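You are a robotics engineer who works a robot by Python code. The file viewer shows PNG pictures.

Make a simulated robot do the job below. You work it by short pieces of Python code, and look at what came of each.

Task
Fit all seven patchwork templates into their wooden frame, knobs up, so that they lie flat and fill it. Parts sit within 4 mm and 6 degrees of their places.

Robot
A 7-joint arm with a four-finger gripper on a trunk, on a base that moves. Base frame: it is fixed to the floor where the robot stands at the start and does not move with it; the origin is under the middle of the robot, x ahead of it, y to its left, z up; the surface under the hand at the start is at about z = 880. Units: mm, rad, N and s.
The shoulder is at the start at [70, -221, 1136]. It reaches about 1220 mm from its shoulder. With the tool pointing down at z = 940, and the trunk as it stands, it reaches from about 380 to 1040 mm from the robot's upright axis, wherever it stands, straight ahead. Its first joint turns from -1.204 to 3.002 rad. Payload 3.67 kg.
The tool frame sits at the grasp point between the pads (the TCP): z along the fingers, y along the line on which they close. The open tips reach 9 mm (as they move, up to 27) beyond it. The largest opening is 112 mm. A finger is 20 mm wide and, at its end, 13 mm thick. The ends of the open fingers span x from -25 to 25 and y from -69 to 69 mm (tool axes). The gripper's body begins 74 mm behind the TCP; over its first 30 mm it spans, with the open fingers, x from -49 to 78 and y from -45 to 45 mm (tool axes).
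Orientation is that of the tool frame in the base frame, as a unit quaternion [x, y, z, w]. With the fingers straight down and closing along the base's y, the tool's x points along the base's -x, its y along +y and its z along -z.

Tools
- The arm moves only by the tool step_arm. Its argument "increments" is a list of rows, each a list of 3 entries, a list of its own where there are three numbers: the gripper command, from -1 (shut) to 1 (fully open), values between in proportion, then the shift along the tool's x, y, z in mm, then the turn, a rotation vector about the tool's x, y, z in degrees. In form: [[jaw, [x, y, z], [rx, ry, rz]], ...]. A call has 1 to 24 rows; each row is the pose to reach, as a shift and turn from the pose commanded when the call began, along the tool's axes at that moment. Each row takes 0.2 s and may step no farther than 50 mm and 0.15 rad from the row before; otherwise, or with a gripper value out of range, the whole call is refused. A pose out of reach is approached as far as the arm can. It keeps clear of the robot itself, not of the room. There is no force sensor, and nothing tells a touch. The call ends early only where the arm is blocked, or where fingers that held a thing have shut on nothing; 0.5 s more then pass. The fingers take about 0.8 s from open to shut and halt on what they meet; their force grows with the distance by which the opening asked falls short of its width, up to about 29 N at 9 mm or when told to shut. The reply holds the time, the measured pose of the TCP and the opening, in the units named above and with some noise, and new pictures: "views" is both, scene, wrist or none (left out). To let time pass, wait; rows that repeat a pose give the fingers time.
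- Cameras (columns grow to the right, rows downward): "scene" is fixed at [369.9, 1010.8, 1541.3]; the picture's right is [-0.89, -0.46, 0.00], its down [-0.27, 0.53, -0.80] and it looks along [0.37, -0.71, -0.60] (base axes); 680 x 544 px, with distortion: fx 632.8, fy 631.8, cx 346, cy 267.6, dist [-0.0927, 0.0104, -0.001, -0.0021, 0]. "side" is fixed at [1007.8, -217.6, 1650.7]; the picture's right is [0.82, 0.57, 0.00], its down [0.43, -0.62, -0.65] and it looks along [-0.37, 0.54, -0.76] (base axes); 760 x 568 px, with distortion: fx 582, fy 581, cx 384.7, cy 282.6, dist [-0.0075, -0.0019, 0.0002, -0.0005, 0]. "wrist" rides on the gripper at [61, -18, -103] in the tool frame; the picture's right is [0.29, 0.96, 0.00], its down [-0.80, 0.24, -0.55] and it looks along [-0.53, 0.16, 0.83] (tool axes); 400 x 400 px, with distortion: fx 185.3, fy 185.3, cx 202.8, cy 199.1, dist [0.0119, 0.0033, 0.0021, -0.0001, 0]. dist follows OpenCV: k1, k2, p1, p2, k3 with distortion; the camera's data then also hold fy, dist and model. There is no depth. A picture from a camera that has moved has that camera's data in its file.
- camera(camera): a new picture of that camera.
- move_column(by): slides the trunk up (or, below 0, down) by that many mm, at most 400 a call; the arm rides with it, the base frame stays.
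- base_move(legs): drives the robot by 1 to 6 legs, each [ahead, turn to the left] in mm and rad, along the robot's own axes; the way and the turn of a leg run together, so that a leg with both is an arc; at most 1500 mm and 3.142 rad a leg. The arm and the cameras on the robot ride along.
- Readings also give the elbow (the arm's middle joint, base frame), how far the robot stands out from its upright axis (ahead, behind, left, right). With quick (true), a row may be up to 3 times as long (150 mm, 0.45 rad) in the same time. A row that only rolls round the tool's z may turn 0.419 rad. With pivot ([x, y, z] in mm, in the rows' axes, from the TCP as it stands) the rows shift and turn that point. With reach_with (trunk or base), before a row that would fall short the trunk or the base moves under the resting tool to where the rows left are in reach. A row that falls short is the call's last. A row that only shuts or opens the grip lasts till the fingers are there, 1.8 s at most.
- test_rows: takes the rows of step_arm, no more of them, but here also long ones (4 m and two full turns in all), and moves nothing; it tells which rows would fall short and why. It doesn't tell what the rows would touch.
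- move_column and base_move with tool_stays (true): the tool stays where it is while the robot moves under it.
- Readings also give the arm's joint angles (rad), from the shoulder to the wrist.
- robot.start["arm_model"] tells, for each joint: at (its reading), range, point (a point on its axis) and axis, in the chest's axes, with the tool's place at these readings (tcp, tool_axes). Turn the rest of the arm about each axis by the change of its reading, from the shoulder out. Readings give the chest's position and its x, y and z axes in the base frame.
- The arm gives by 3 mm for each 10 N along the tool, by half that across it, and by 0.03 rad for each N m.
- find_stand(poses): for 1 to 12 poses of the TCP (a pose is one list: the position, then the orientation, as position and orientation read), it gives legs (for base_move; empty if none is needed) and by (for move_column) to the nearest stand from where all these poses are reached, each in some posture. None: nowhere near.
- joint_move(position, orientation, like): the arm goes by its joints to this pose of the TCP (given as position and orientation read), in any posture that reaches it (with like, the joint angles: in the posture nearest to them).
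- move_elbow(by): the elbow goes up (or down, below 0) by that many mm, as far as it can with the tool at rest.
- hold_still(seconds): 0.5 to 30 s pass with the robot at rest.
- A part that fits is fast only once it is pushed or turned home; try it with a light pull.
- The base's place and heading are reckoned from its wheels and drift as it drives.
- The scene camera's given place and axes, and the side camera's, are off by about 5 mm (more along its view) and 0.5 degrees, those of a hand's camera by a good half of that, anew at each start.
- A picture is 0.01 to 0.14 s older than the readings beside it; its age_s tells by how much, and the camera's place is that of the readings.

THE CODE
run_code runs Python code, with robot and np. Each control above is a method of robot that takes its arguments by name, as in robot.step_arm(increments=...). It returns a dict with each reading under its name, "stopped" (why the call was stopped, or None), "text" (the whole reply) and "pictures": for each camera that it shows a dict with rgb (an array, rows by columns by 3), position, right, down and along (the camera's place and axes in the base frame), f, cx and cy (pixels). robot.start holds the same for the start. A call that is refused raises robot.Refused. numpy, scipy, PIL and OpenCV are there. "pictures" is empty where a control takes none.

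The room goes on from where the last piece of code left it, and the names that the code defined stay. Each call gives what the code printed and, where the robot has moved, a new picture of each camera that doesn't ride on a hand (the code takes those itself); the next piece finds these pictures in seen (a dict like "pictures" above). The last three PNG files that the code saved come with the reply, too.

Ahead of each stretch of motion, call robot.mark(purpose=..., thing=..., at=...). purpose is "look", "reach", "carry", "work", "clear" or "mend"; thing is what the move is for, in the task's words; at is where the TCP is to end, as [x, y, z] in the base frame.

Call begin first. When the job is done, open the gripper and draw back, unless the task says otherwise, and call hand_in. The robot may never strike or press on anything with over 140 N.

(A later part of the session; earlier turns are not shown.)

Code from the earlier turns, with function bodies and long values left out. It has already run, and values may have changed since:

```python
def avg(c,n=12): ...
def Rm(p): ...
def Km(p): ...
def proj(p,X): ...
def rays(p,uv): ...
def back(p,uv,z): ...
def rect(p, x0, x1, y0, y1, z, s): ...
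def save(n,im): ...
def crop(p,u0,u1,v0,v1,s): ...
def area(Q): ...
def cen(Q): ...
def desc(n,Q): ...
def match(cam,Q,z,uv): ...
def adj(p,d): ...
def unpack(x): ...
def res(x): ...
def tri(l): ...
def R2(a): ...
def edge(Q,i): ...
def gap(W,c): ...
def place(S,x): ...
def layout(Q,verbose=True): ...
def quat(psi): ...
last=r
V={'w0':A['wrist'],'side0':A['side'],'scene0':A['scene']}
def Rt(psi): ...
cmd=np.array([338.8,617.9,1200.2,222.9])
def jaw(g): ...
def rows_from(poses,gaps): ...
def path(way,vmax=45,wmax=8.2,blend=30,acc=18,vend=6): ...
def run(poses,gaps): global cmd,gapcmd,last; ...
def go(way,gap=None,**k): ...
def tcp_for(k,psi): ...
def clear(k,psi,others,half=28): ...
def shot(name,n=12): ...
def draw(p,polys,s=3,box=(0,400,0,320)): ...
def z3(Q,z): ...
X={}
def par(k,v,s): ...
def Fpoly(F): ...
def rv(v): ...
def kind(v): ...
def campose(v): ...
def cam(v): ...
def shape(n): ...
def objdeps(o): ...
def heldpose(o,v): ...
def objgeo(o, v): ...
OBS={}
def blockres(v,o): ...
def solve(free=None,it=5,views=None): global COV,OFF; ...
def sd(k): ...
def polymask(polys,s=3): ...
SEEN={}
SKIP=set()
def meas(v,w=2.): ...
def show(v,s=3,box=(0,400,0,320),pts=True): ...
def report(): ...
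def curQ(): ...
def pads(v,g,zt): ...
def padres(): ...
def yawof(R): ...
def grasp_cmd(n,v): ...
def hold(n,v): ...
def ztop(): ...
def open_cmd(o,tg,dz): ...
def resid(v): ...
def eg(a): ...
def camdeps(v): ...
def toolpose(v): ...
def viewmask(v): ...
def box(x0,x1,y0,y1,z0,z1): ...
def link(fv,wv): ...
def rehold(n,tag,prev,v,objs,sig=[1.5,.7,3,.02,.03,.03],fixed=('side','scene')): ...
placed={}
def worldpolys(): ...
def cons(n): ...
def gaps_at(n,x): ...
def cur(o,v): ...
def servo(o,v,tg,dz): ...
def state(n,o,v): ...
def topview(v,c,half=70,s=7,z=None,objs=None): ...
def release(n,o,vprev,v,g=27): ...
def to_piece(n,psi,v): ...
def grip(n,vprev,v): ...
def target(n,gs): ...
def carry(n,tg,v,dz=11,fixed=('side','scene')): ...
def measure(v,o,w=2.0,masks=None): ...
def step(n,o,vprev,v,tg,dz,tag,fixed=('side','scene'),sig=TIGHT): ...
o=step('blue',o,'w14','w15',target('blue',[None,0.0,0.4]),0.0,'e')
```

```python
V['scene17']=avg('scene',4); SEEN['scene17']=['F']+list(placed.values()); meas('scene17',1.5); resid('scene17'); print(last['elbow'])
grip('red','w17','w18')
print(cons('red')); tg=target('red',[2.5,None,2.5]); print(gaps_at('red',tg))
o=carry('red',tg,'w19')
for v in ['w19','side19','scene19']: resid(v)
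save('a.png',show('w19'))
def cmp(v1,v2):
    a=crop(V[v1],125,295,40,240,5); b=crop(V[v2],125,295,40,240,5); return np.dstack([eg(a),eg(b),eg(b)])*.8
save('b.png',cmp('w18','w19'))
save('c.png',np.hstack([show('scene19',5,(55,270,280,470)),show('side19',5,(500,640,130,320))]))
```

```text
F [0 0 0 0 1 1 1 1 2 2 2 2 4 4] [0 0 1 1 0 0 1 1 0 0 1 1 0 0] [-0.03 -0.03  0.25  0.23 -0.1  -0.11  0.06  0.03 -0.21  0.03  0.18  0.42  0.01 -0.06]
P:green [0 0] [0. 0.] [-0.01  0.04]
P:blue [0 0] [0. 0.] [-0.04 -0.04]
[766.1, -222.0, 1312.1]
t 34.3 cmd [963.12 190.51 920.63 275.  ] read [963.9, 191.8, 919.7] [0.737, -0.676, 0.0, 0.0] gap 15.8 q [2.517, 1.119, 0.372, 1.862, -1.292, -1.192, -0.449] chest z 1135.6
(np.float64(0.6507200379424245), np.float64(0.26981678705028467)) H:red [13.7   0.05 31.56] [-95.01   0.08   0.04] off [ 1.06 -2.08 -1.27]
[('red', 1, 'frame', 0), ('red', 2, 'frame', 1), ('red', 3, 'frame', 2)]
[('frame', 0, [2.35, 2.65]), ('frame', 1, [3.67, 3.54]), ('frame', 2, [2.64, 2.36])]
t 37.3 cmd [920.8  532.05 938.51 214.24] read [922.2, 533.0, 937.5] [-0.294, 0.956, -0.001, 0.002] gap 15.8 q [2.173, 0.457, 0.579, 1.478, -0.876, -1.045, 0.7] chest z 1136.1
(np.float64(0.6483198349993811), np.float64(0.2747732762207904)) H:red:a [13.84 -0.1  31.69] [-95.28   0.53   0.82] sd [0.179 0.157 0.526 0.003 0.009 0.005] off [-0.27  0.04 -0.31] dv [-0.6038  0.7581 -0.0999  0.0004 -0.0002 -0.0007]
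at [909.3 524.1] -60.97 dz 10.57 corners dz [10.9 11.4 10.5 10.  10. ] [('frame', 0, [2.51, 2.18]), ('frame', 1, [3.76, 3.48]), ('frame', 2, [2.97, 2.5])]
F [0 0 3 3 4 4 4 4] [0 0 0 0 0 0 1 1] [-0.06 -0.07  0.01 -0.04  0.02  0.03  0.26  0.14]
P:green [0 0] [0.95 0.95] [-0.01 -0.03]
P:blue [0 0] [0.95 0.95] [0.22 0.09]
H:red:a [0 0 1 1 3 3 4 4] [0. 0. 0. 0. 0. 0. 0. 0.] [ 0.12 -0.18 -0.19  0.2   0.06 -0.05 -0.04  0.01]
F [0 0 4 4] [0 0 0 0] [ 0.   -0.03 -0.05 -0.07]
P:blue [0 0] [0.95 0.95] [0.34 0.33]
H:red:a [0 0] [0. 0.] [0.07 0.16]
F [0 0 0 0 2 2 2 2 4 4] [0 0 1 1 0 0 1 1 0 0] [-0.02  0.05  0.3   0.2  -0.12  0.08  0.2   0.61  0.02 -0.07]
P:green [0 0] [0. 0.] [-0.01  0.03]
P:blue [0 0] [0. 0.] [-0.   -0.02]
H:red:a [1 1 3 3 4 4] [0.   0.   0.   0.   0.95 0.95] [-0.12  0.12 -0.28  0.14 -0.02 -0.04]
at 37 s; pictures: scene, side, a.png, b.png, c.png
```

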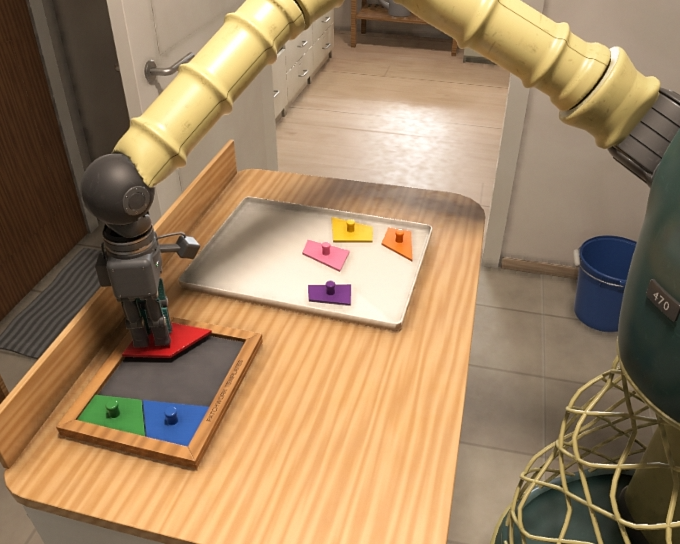

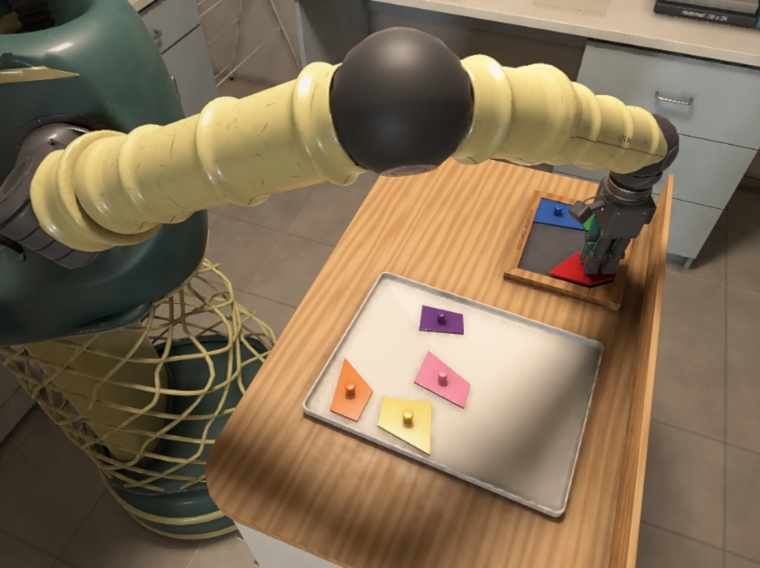

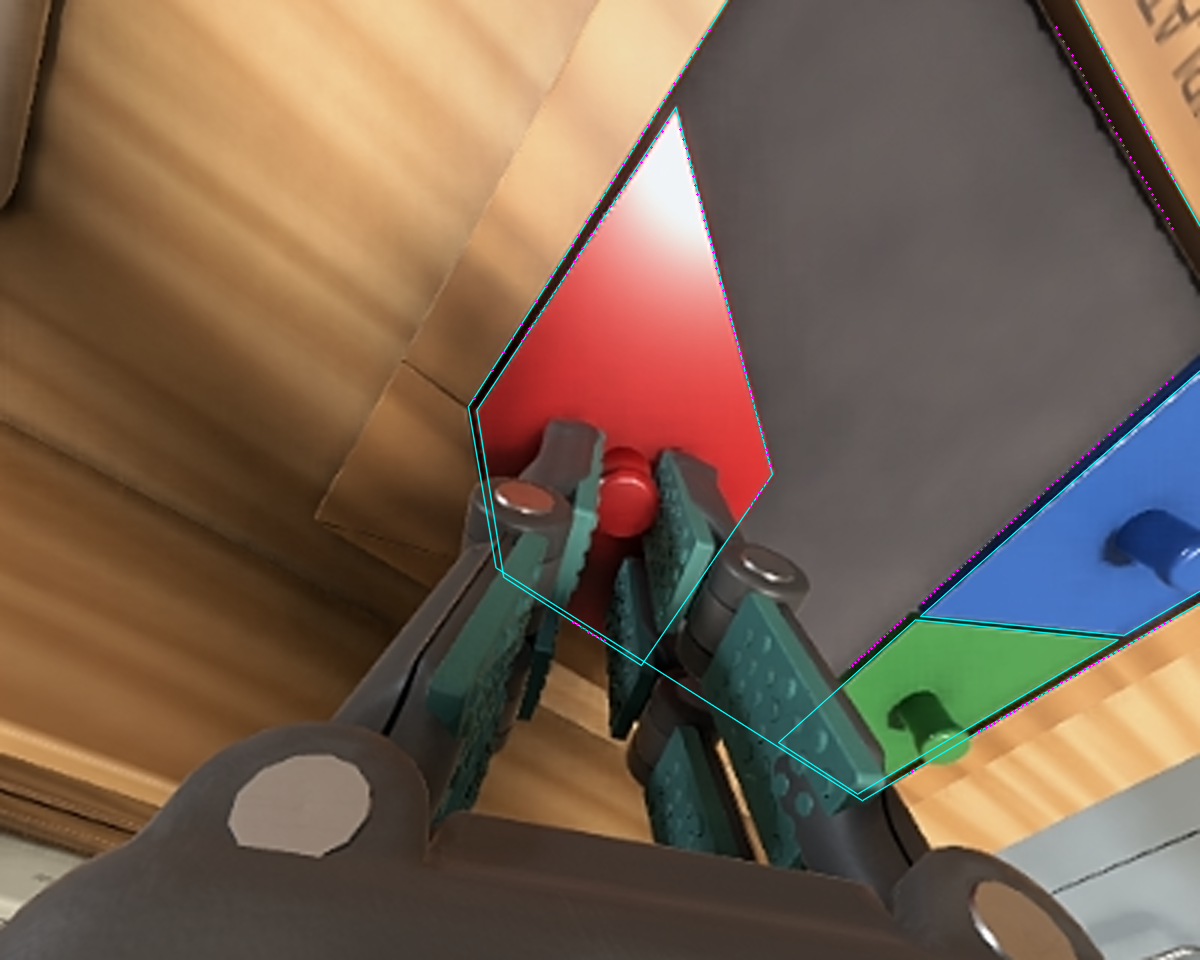

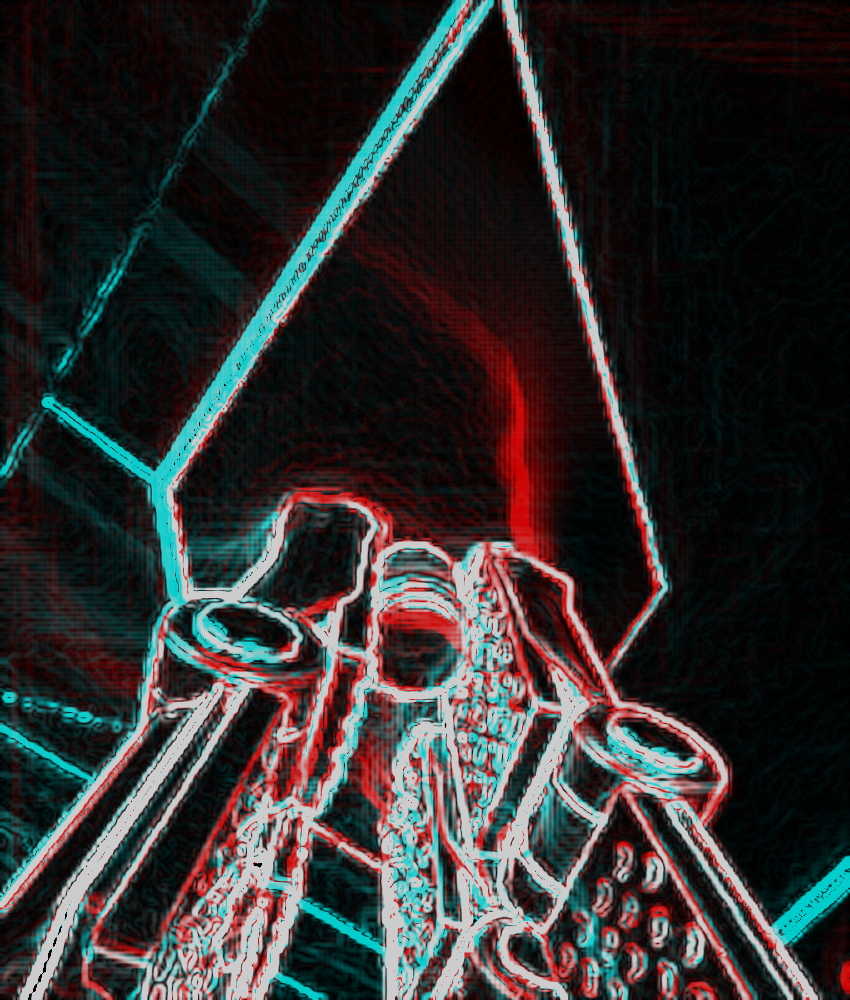

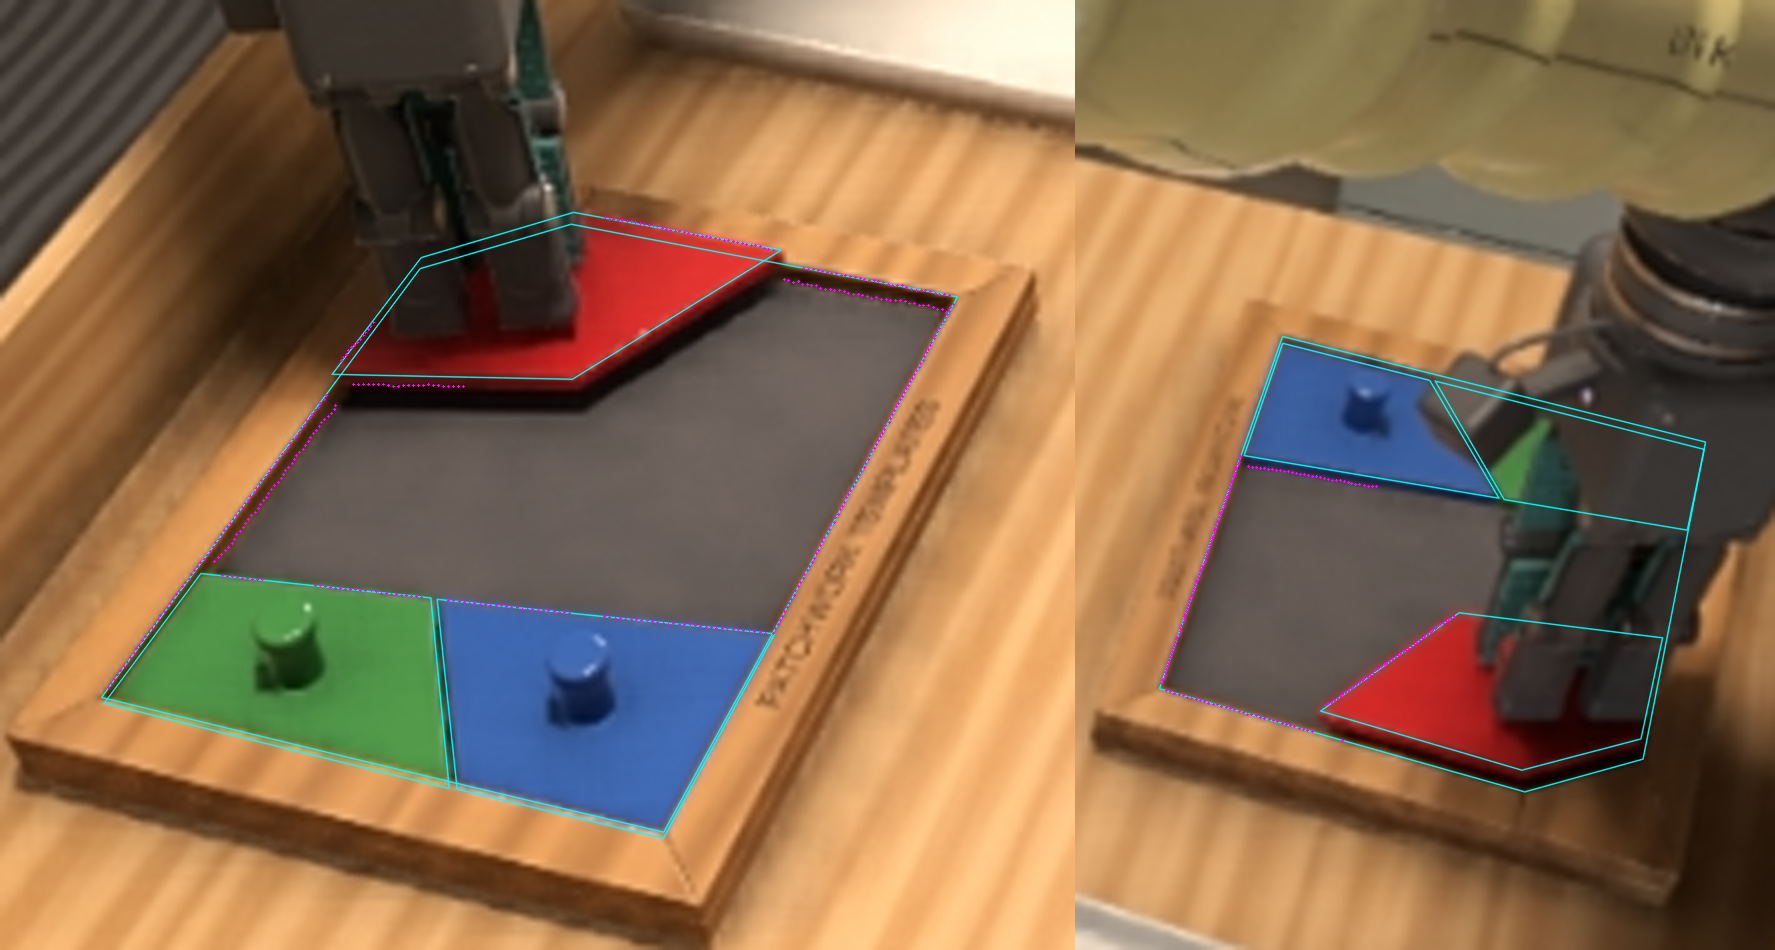

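```python
MID=[.25,.25,.3,.005,.004,.004]
o=rehold('red','a','H:red','w19',['F']+list(placed.values()),sig=MID)
o=step('red',o,'w19','w20',target('red',[2.2,None,2.2]),1.0,'b')
x,z=cur(o,'w20'); assert z<2.2 and min(min(g[2]) for g in gaps_at('red',x))>0.3
o=step('red',o,'w20','w21',target('red',[-.3,None,-.3]),0.2,'c')
save('a.png',topview('w20',[895,530])); save('b.png',topview('w21',[895,530]))
```

```text
(np.float64(0.6626929924620852), np.float64(0.2801970033147689)) H:red:a [13.94 -0.02 31.59] [-95.14   0.29   0.48] sd [0.173 0.145 0.517 0.003 0.005 0.004] off [-0.22  0.08 -0.22] dv [-0.5535  0.804  -0.0122 -0.0001 -0.0002 -0.0005]
step [ 0.71  0.13 -9.76  0.21]
t 38.4 cmd [921.51 532.18 928.75 214.44] read [921.4, 533.9, 927.6] [-0.294, 0.956, -0.001, 0.001] gap 15.8 q [2.162, 0.456, 0.574, 1.478, -0.876, -1.031, 0.698] chest z 1136.1
(np.float64(0.6519502705180026), np.float64(0.2844963726662595)) H:red:b [13.93 -0.01 31.54] [-95.09   0.33   0.46] sd [0.182 0.149 0.519 0.003 0.006 0.004] off [-0.16 -0.85 -1.69] dv [-0.9091 -0.5566 -0.1646  0.001  -0.0002  0.0002]
at [909.88 523.44] -60.79 dz -0.38 corners dz [-0.2  0.1 -0.5 -0.8 -0.7] [('frame', 0, [1.54, 1.44]), ('frame', 1, [2.99, 2.74]), ('frame', 2, [2.65, 2.32])]
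step [ 3.12 -1.    0.58  0.22]
t 39.0 cmd [924.63 531.19 929.33 214.66] read [924.2, 531.3, 928.9] [-0.297, 0.955, 0.0, 0.0] gap 15.8 q [2.162, 0.459, 0.576, 1.473, -0.874, -1.035, 0.686] chest z 1136.0
(np.float64(0.6417290222766048), np.float64(0.27930277245405744)) H:red:c [13.98  0.02 31.57] [-95.16   0.27   0.46] sd [0.189 0.152 0.522 0.003 0.006 0.004] off [-0.9  -0.53 -0.47] dv [-0.7092 -1.4573 -1.0931 -0.0003 -0.0001  0.0001]
at [912.21 522.76] -60.54 dz 1.34 corners dz [1.6 1.8 1.2 0.9 1. ] [('frame', 0, [0.04, 0.24]), ('frame', 1, [0.63, 0.57]), ('frame', 2, [0.52, 0.41])]
at 39 s; pictures: scene, side, a.png, b.png
```

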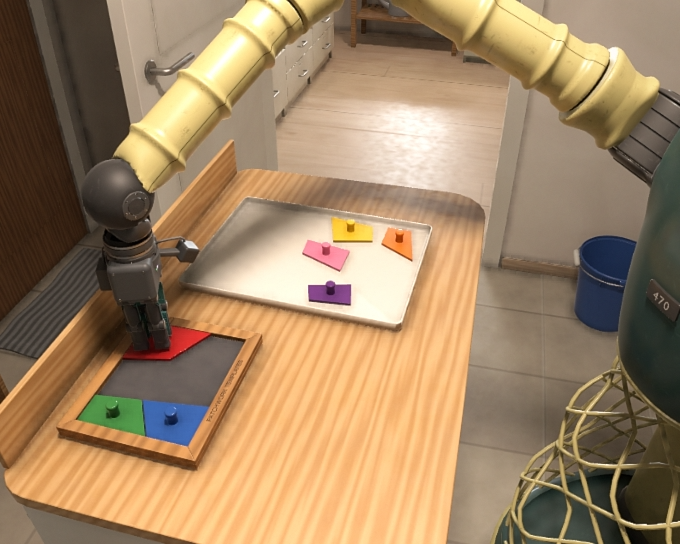

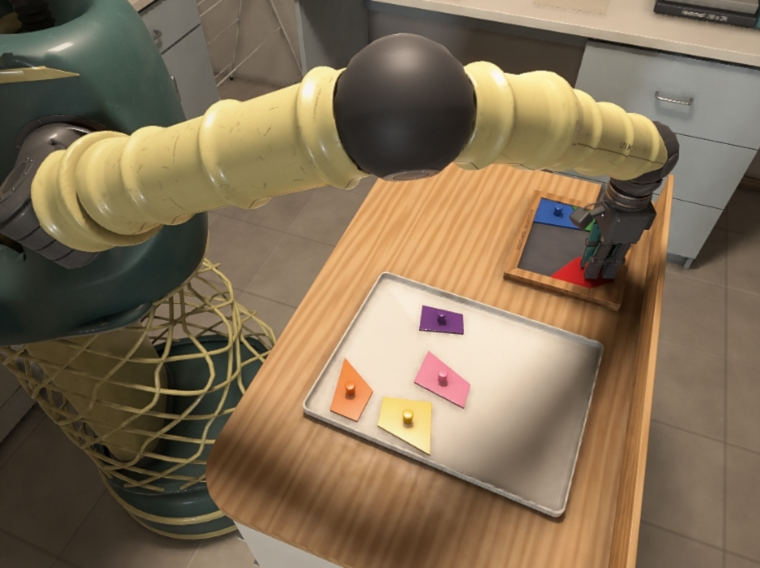

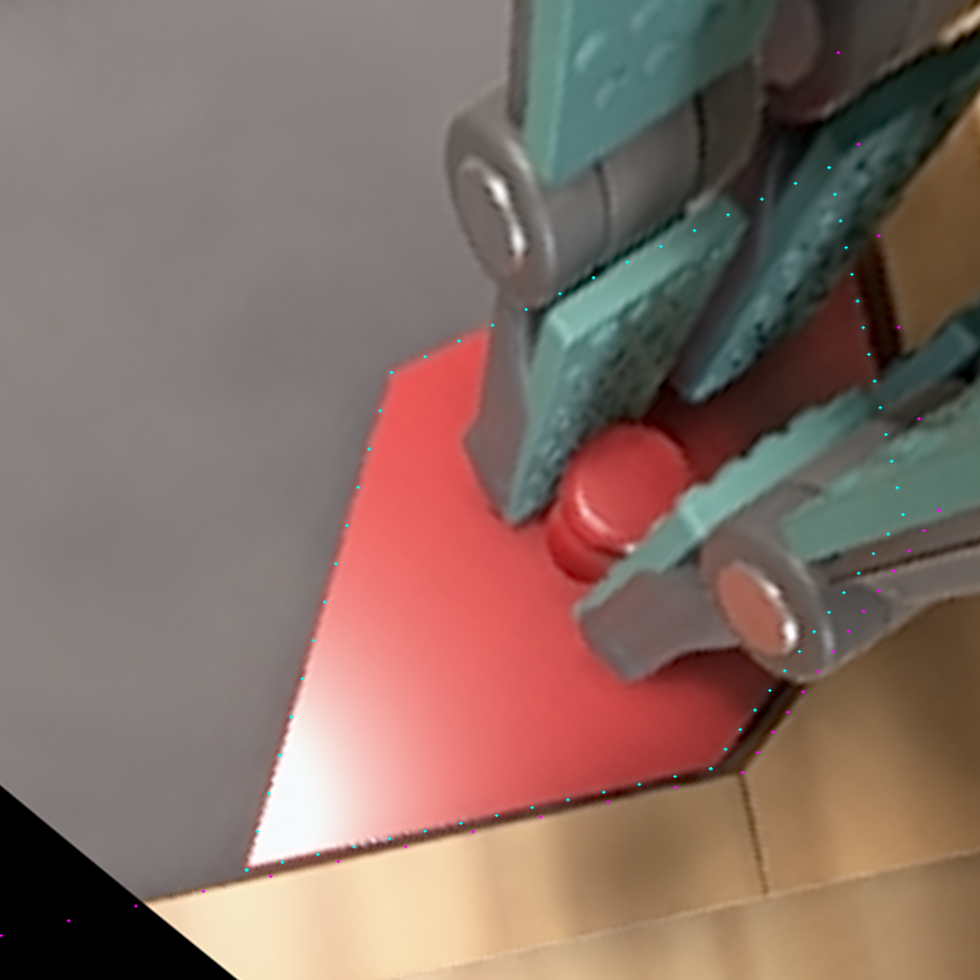

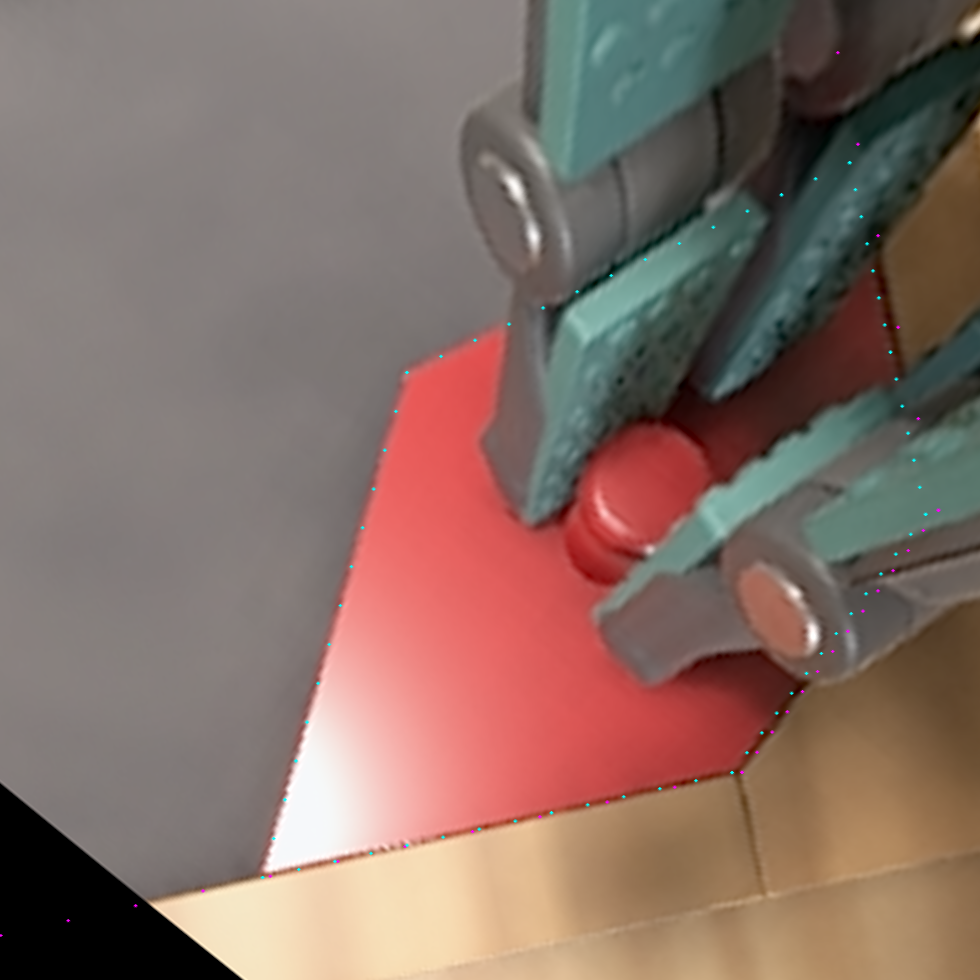

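```python
def release(n,o,vprev,v,g=27):
    x,z=cur(o,vprev); c=cmd-[0,0,max(z,0),0] if z>.6 else cmd
    robot.mark(purpose='clear',thing=n+' template',at=[float(c[0]),float(c[1]),float(c[2])])
    if z>.6: run(np.array([c,c]),[7,g])
    else: run(np.array([c]),[g])
    shot(v); k='P:'+n; par(k,x,[.5,.5,.01]); placed[n]=k
    SEEN[v]=['F']+list(placed.values()); camdeps(v); meas(v,3); solve([k,'v:'+v],views=[v]); meas(v,1.3); solve(it=2)
    del placed[n]; print('released',n,X[k].round(3),gaps_at(n,X[k])); placed[n]=k
release('red',o,'w21','w22')
save('a.png',topview('w22',[895,530]))
to_piece('orange',262,'w23'); print(last['elbow'])
save('b.png',show('w23'))
```

```text
t 39.6 cmd [924.63 531.19 928.   214.66] read [925.2, 531.0, 927.5] [-0.296, 0.955, 0.0, 0.0] gap 27.4 q [2.161, 0.459, 0.576, 1.471, -0.874, -1.035, 0.686] chest z 1136.1
released red [912.255 522.744  -1.059] [('frame', 0, [0.17, 0.19]), ('frame', 1, [0.63, 0.46]), ('frame', 2, [0.53, 0.28])]
t 43.5 cmd [715.49 122.93 948.   262.  ] read [714.5, 124.3, 947.1] [-0.657, 0.754, 0.0, 0.0] gap 27.4 q [2.855, 1.621, 0.4, 2.47, -1.513, -1.679, 0.199] chest z 1136.4
(np.float64(0.7297381163249275), np.float64(0.2844673439589923))
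knob in tool [14.05  0.2  59.85] off [-0.18 -0.75 -0.41]
[706.1, -353.9, 1115.2]
at 44 s; pictures: scene, side, a.png, b.png
```

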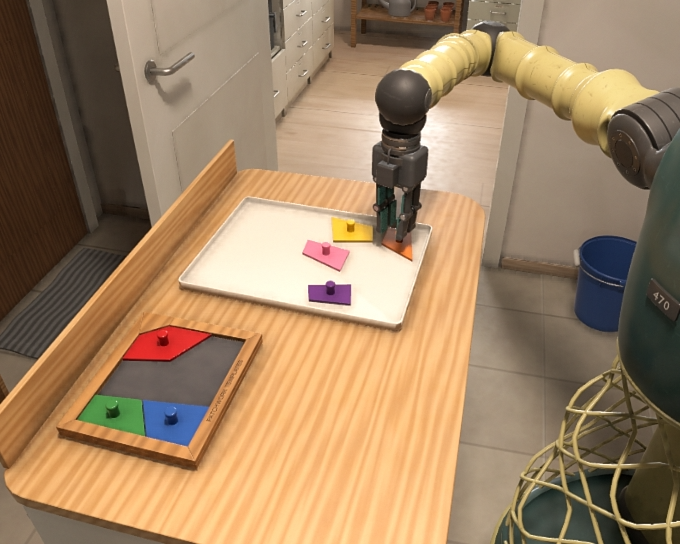

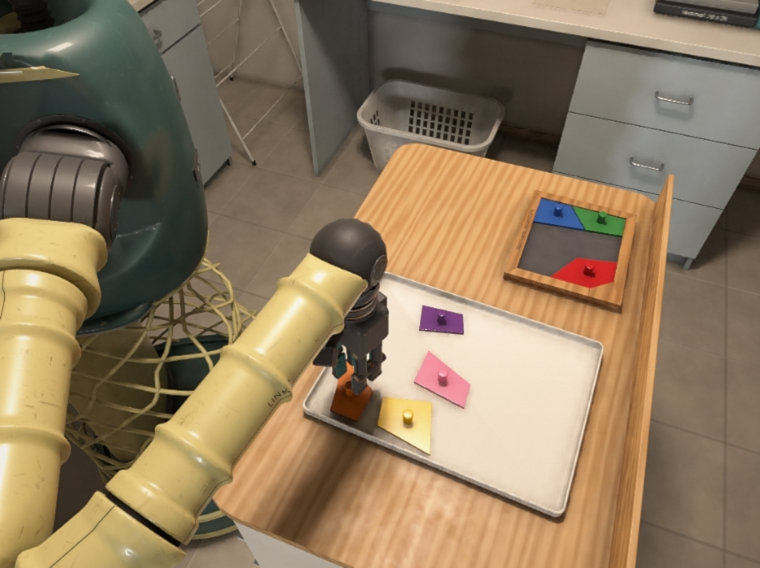

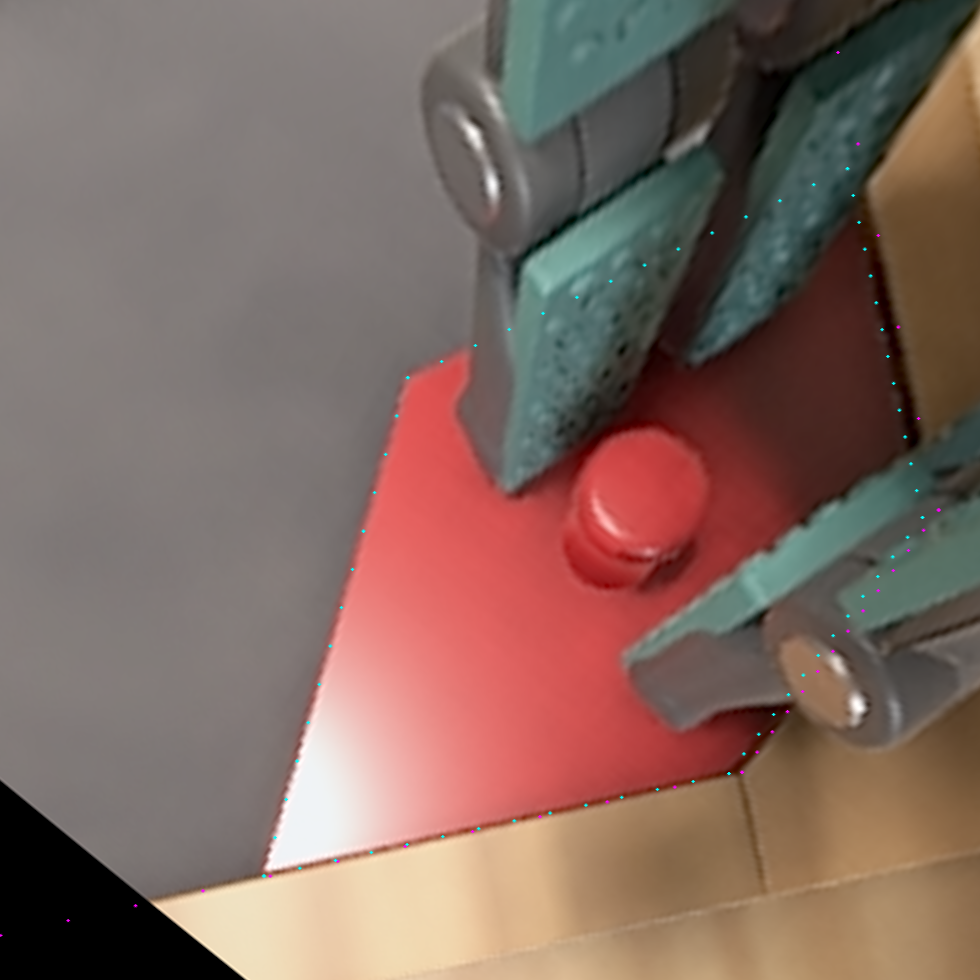

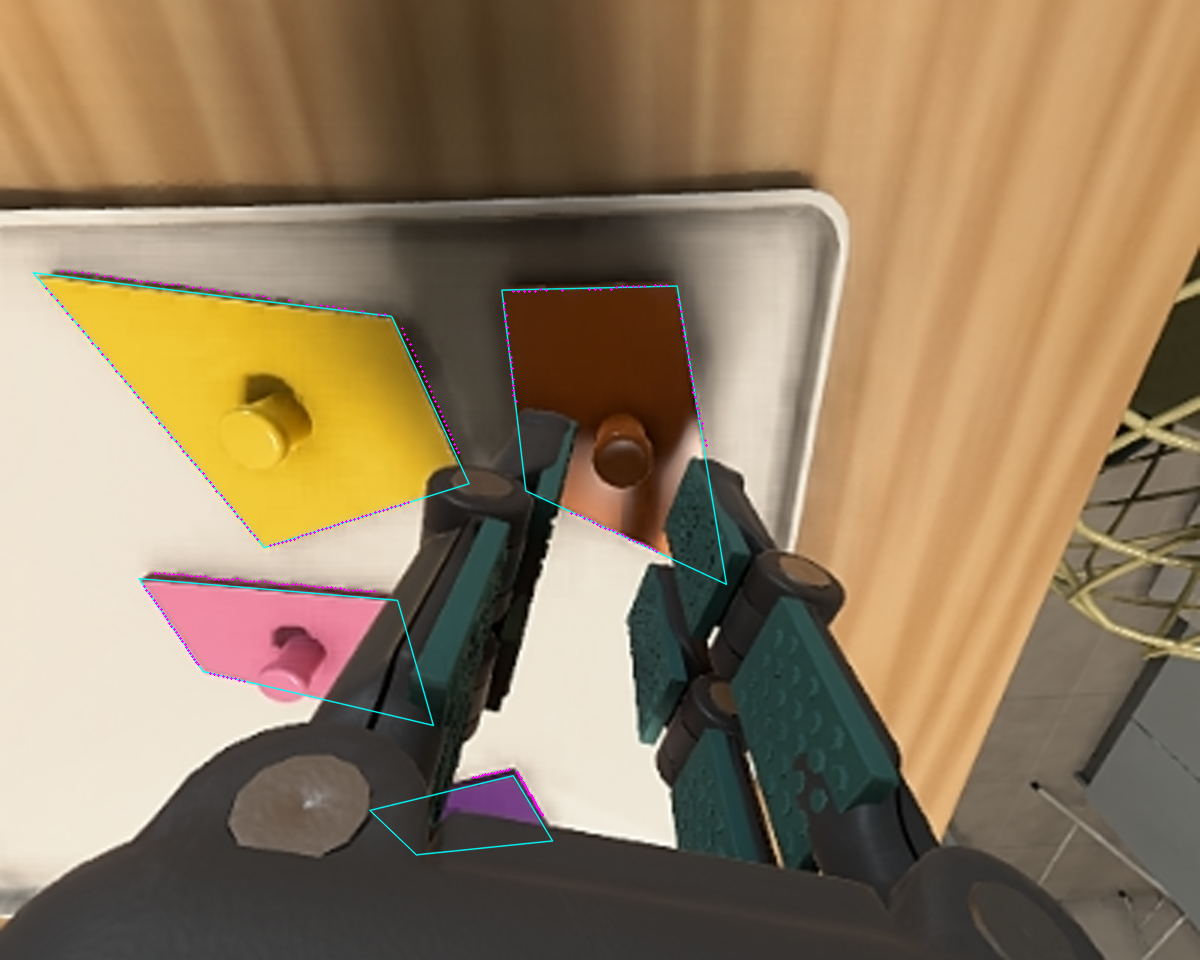

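```python
resid('w23'); SKIP.add(('w23','S:orange',1)); meas('w23',1.3)
for c in ['scene','side']:
    V[c+'23']=avg(c,4); SEEN[c+'23']=['F']+list(placed.values()); meas(c+'23',1.5); resid(c+'23')
print(solve(it=2))
SKIP.add(('w24','S:orange',1)); SKIP.add(('w24','H:orange',1))
grip('orange','w23','w24'); print(last['elbow'])
print(cons('orange')); tg=target('orange',[1.9,3.5,None]); print(gaps_at('orange',tg))
o=carry('orange',tg,'w25'); print(last['elbow'])
for v in ['w25','side25','scene25']: resid(v)
save('a.png',show('w25'))
save('b.png',cmp('w24','w25'))
save('c.png',np.hstack([show('scene25',5,(55,270,280,470)),show('side25',5,(500,640,130,320))]))
```

```text
S:purple [0 0 3 3] [1 1 1 1] [-0.01  0.14  0.06  0.06]
S:pink [0 0 1 1 2 2] [1 1 0 0 0 0] [-0.05 -0.01 -0.01 -0.09  0.13  0.02]
S:orange [0 0 1 1 2 2 3 3] [1 1 0 0 0 0 0 0] [-0.31 -0.95 -0.19 -0.02  0.03 -0.2   0.35 -0.22]
S:yellow [0 0 1 1 2 2 3 3] [1 1 0 0 0 0 1 1] [ 0.16  1.    0.02  0.01  0.07 -0.06 -0.3  -0.18]
F [0 0 0 0 1 1 2 2 2 2 4 4] [0 0 1 1 0 0 0 0 1 1 0 0] [ 0.04  0.4   0.33  0.19  0.26  0.38  0.11  0.02  0.3   0.59  0.02 -0.07]
P:green [0 0] [0. 0.] [0.   0.03]
P:blue [0 0] [0. 0.] [-0.02 -0.01]
P:red [0 0 4 4] [0.95 0.95 0.95 0.95] [0.16 0.22 0.04 0.06]
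F [0 0 2 2 4 4] [0 0 0 0 0 0] [ 0.01 -0.08 -0.02  0.07 -0.08 -0.12]
P:green [0 0] [0.95 0.95] [0.22 0.28]
P:blue [0 0] [0.95 0.95] [0.29 0.25]
P:red [0 0 4 4] [0. 0. 0. 0.] [-0.03  0.11  0.06  0.13]
(np.float64(0.7247522614327149), np.float64(0.2822878214030234))
t 45.3 cmd [715.5  123.92 920.1  262.  ] read [715.2, 124.3, 919.4] [-0.657, 0.754, 0.0, -0.001] gap 15.5 q [2.697, 1.614, 0.475, 2.471, -1.571, -1.621, 0.197] chest z 1137.3
(np.float64(0.7489589250930145), np.float64(0.281129510635004)) H:orange [14.57 -0.25 31.94] [-82.23  -0.03  -0.13] off [-0.52 -0.87 -0.44]
[706.1, -356.4, 1115.4]
[('orange', 0, 'frame', 4), ('orange', 1, 'frame', 0), ('red', 0, 'orange', 2)]
[('frame', 4, [1.94, 1.86]), ('frame', 0, [3.28, 3.72]), ('red', 0, [1.91, 2.2])]
t 48.8 cmd [854.19 502.19 938.87 174.31] read [853.9, 505.1, 938.6] [0.05, 0.999, 0.0, -0.001] gap 15.5 q [2.18, 0.579, 0.71, 1.686, -1.061, -1.082, 1.602] chest z 1135.6
(np.float64(0.7413457438640664), np.float64(0.27449712301635537)) H:orange:a [14.77 -0.36 31.19] [-82.17   0.45   0.31] sd [0.168 0.149 0.528 0.005 0.008 0.008] off [0.3  0.85 0.25] dv [-0.4275  0.4981 -0.9148 -0.0001  0.0001  0.0006]
at [839.61 504.19] -87.89 dz 12.04 corners dz [12.5 12.  11.6 12.1] [('frame', 4, [2.03, 1.92]), ('frame', 0, [4.03, 4.51]), ('red', 0, [2.23, 2.49])]
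[793.8, 75.0, 1369.7]
F [0 0 2 2 2 2 3 3 4 4] [0 0 0 0 1 1 0 0 0 0] [ 0.03  0.01  0.06 -0.08 -0.08 -0.44  0.03  0.   -0.1   0.08]
P:green [0 0] [0.95 0.95] [-0.02  0.  ]
P:blue [0 0] [0.95 0.95] [0.05 0.01]
H:orange:a [0 0 2 2 3 3] [0.95 0.95 0.   0.   0.   0.  ] [-0.03  0.04  0.21 -0.23  0.04 -0.03]
F [0 0 2 2 3 3 4 4] [0 0 0 0 0 0 0 0] [-0.16 -0.22 -0.01  0.06  0.07  0.1  -0.08 -0.11]
P:green [0 0] [0.95 0.95] [0.24 0.3 ]
P:red [4 4] [0. 0.] [-0.01 -0.14]
H:orange:a [1 1 3 3] [0.95 0.95 0.   0.  ] [ 0.08  0.41 -0.01  0.07]
F [1 1 2 2 2 2 4 4] [0 0 0 0 1 1 0 0] [ 0.16  0.27  0.09  0.01  0.28  0.62  0.06 -0.06]
P:green [0 0] [0. 0.] [0.01 0.02]
P:blue [0 0] [0. 0.] [-0.04 -0.  ]
P:red [4 4] [0.95 0.95] [0.   0.03]
H:orange:a [1 1 2 2 3 3] [0.   0.   0.   0.   0.95 0.95] [ 0.06  0.01 -0.02  0.11  0.62  0.37]
at 49 s; pictures: scene, side, a.png, b.png, c.png
```

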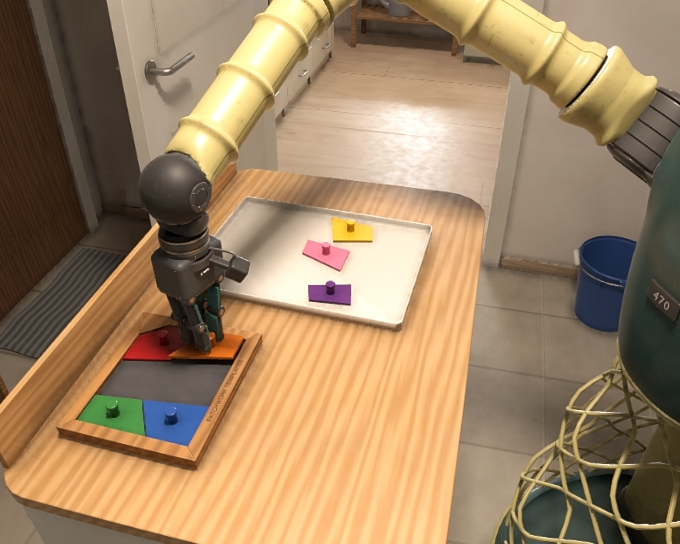

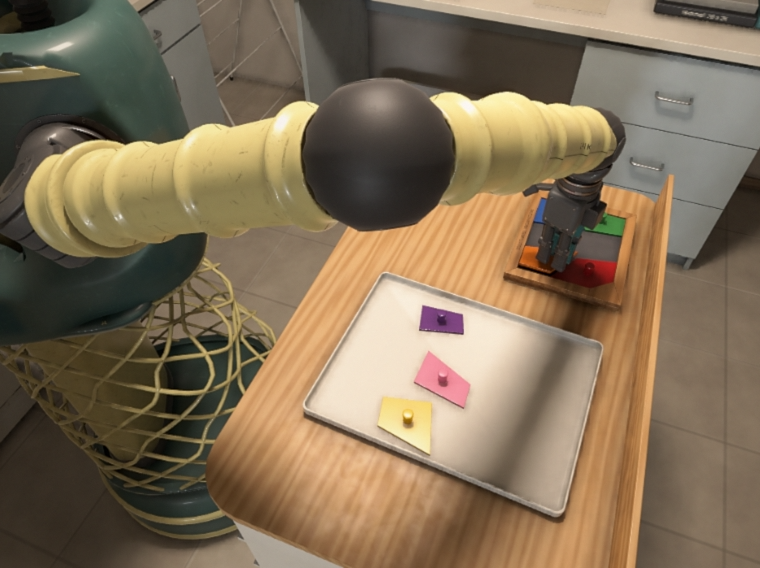

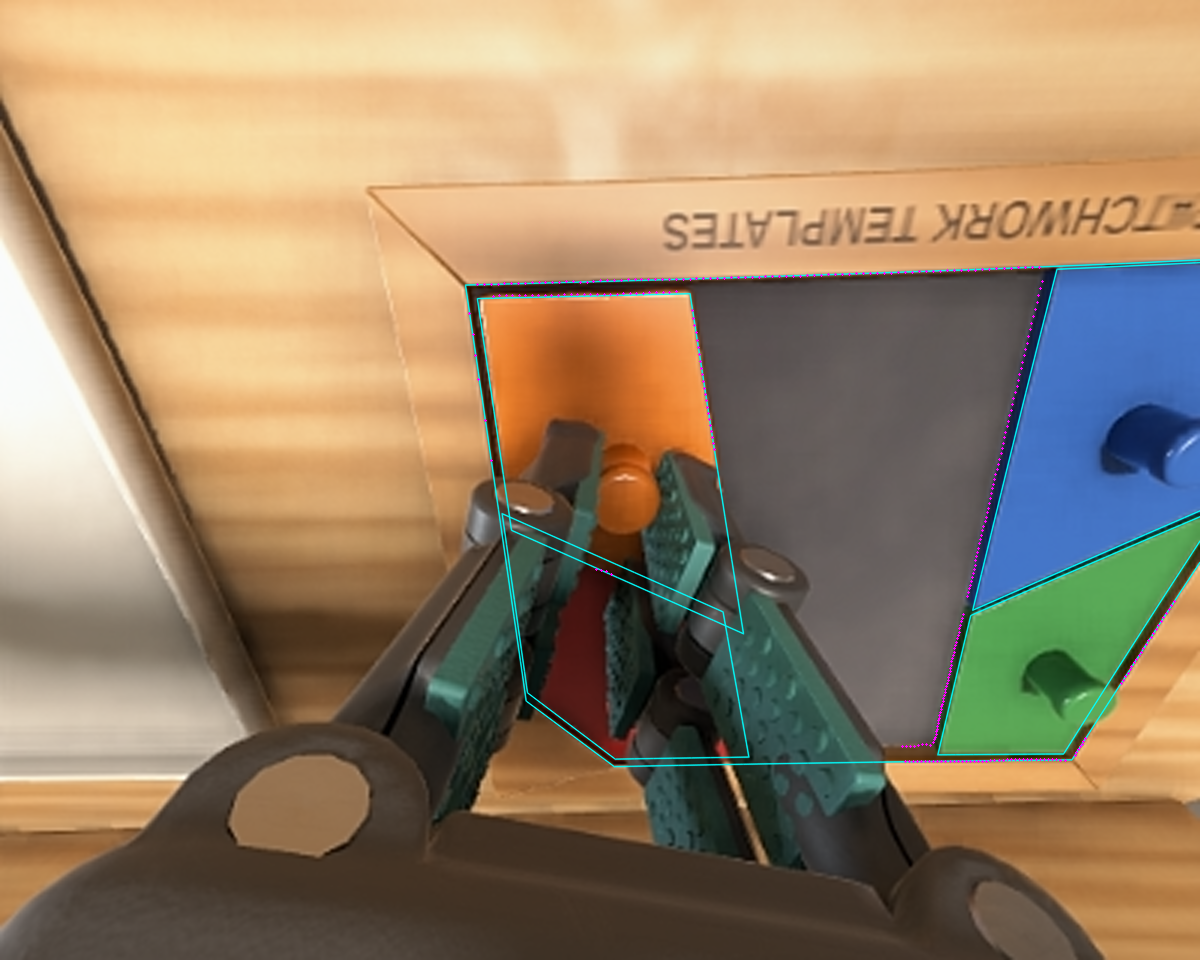

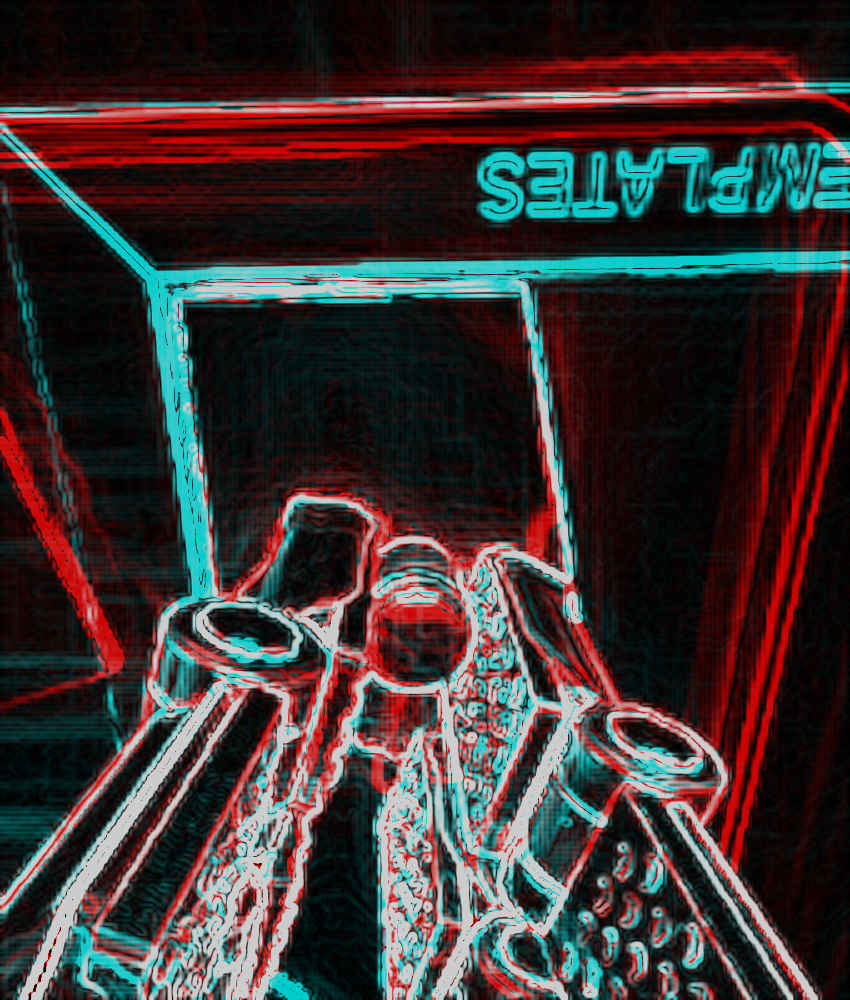

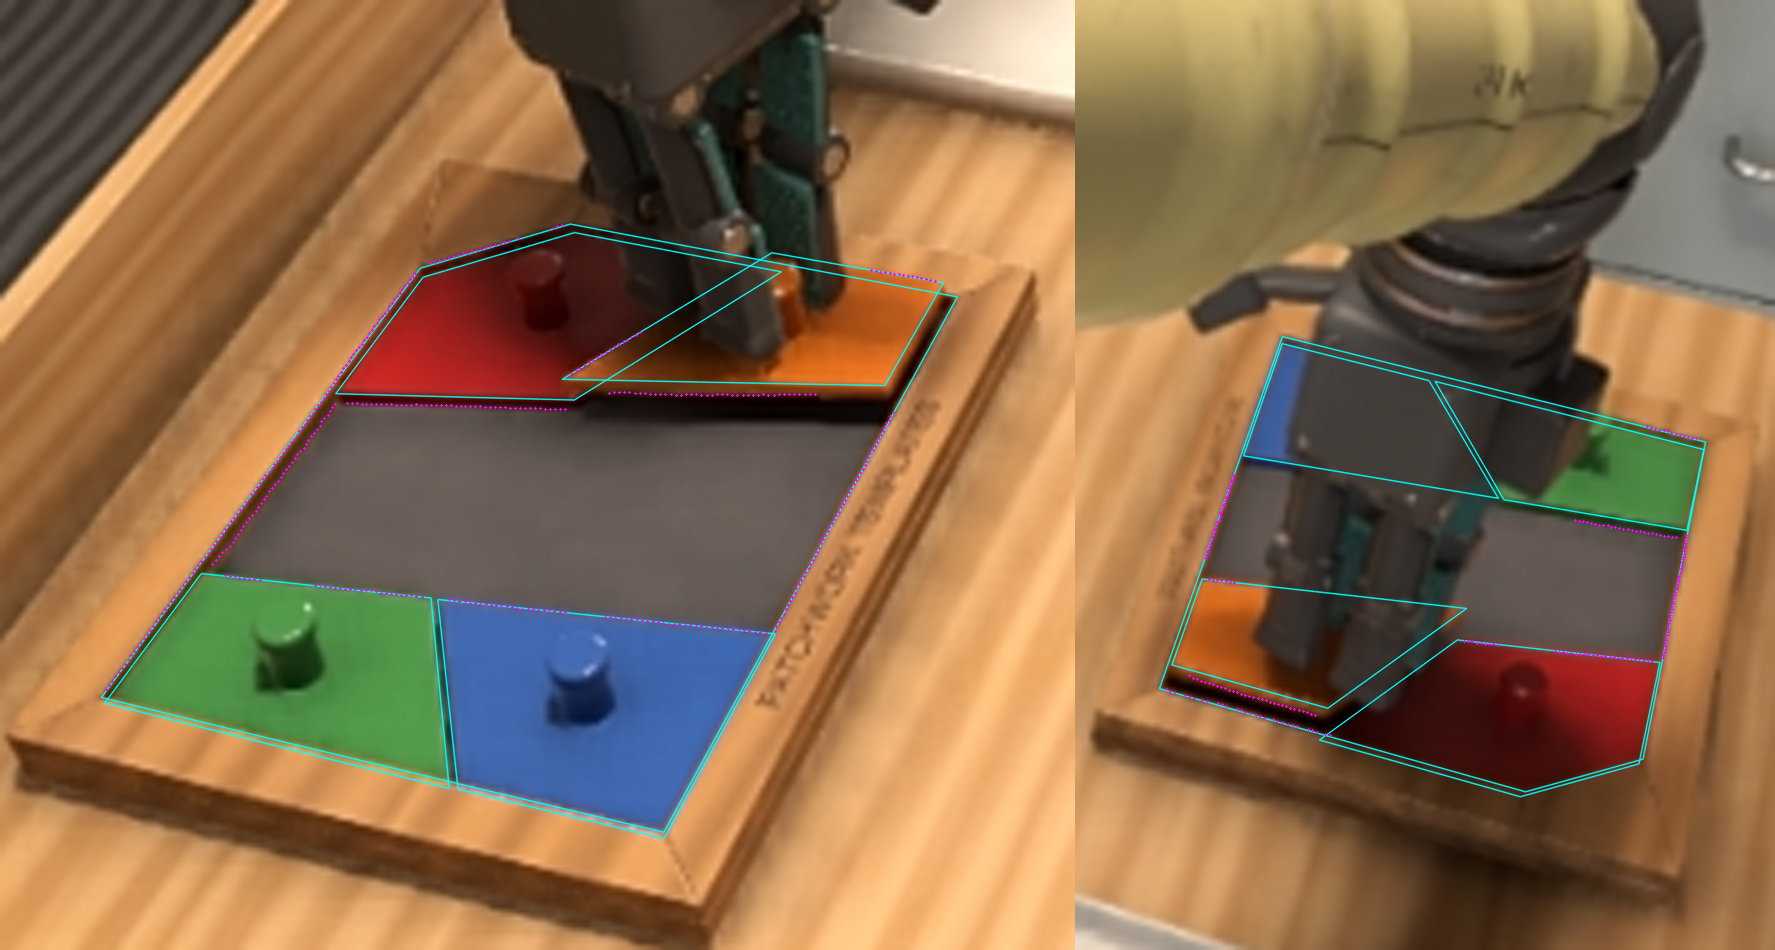

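```python
def prune(th=3.):
    bad=[]
    for (v,k) in list(OBS):
        r=blockres(v,k)
        for i in set(OBS[v,k][0][np.abs(r)>th]): SKIP.add((v,k,int(i))); bad.append((v,k,int(i)))
    for v in set(b[0] for b in bad): meas(v,1.3)
    print('pruned',bad)
for v in ['w23','w24']:
    for k in ['S:orange','H:orange','S:yellow']: SKIP.add((v,k,0))
    meas(v,1.3)
solve(it=2); prune(); print(solve(it=2)); S,T,W=layout(curQ())
for n,q in curQ().items(): desc(n,q)
o=rehold('orange','a','H:orange','w25',['F']+list(placed.values()),sig=MID); state('orange',o,'w25')
o=step('orange',o,'w25','w26',target('orange',[1.9,3.7,None]),1.2,'b')
x,z=cur(o,'w26'); assert z<2.5 and min(min(g[2]) for g in gaps_at('orange',x))>0.3
o=step('orange',o,'w26','w27',target('orange',[-.2,-.4,None]),0.0,'c')
save('a.png',topview('w26',[850,520])); save('b.png',topview('w27',[850,520]))
```

```text
pruned [('side0', 'S:yellow', 1), ('side0', 'S:yellow', 3)]
(np.float64(0.6146706935321031), np.float64(0.26226986432441685))
gaps [0.96 0.64] rms 0.16
purple [916.9 603.9] -95.7
blue [809.  632.1] 12.8
green [883.  658.4] 40.1
pink [812.5 560.9] -80.3
orange [839.4 500.3] -88.0
yellow [867.2 577.5] -94.4
red [912. 523.] -60.7
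purple area 3079 cen [754.6 298.3] <87.8> 71.8 <86.7> 38.2 <103.4> 68.6 <82.2> 50.3
blue area 4745 cen [912.2 321.7] <82.3> 93.1 <65.3> 66.1 <122.7> 56.9 <89.7> 68.6
green area 4323 cen [710.7 189.6] <114.4> 65.4 <98.2> 46.7 <90.0> 100.5 <57.4> 66.4
pink area 4132 cen [813.5 203.2] <97.9> 84.0 <77.2> 41.2 <116.6> 85.8 <68.3> 61.3
orange area 3728 cen [713.5 108.2] <103.3> 44.4 <89.3> 54.2 <119.2> 73.8 <48.1> 91.9
yellow area 4785 cen [807.4 117.8] <111.9> 84.9 <63.4> 81.2 <93.2> 72.1 <91.5> 47.4
red area 5562 cen [965.6 174.8] <131.6> 74.1 <61.5> 68.0 <139.5> 45.9 <130.7> 51.0 <76.7> 69.5
frame area 31381 cen [862.8 578.5] <90.0> 125.1 <139.4> 45.5 <130.6> 170.1 <90.0> 159.7 <90.0> 199.7
(np.float64(0.6170260928314972), np.float64(0.27349546082793524)) H:orange:a [14.66 -0.26 31.54] [-82.17   0.15   0.12] sd [0.161 0.147 0.51  0.004 0.005 0.006] off [0.28 0.89 0.45] dv [-0.4431  0.5342 -0.7093 -0.0008  0.0003  0.0007]
at [839.71 504.29] -87.88 dz 11.92 corners dz [12.2 12.  11.7 11.8] [('frame', 4, [2.05, 1.89]), ('frame', 0, [4.08, 4.59]), ('red', 0, [2.06, 2.28])]
step [  0.07  -0.65 -10.72  -0.03]
t 49.9 cmd [854.27 501.54 928.15 174.28] read [854.0, 502.4, 926.7] [0.05, 0.999, 0.001, -0.001] gap 15.5 q [2.171, 0.576, 0.7, 1.689, -1.068, -1.063, 1.606] chest z 1135.6
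(np.float64(0.6096070296133919), np.float64(0.27133325714642903)) H:orange:b [14.62 -0.22 31.64] [-82.23   0.09   0.04] sd [0.18  0.136 0.506 0.004 0.005 0.006] off [-0.46  0.32 -0.71] dv [ 0.6848  1.5147  0.2605  0.0002 -0.0002  0.    ]
at [839.13 503.14] -87.99 dz -0.06 corners dz [ 0.1 -0.  -0.2 -0.1] [('frame', 4, [1.27, 1.05]), ('frame', 0, [3.27, 3.54]), ('red', 0, [2.2, 2.56])]
step [-0.53 -3.96  0.06  0.12]
t 50.8 cmd [853.74 497.58 928.21 174.41] read [854.4, 498.6, 926.9] [0.051, 0.999, 0.001, -0.001] gap 15.5 q [2.176, 0.581, 0.696, 1.696, -1.07, -1.059, 1.607] chest z 1135.6
(np.float64(0.6025647587345917), np.float64(0.2682695714412153)) H:orange:c [14.61 -0.2  31.69] [-82.18   0.07   0.  ] sd [0.198 0.149 0.511 0.004 0.006 0.006] off [ 0.01  0.8  -0.77] dv [ 1.3638  0.3944 -0.3878 -0.0001  0.0001 -0.0004]
at [839.1  499.71] -87.94 dz -0.1 corners dz [ 0.  -0.1 -0.2 -0.1] [('frame', 4, [0.53, 0.33]), ('frame', 0, [-0.11, 0.19]), ('red', 0, [1.27, 1.58])]
at 51 s; pictures: scene, side, a.png, b.png
```

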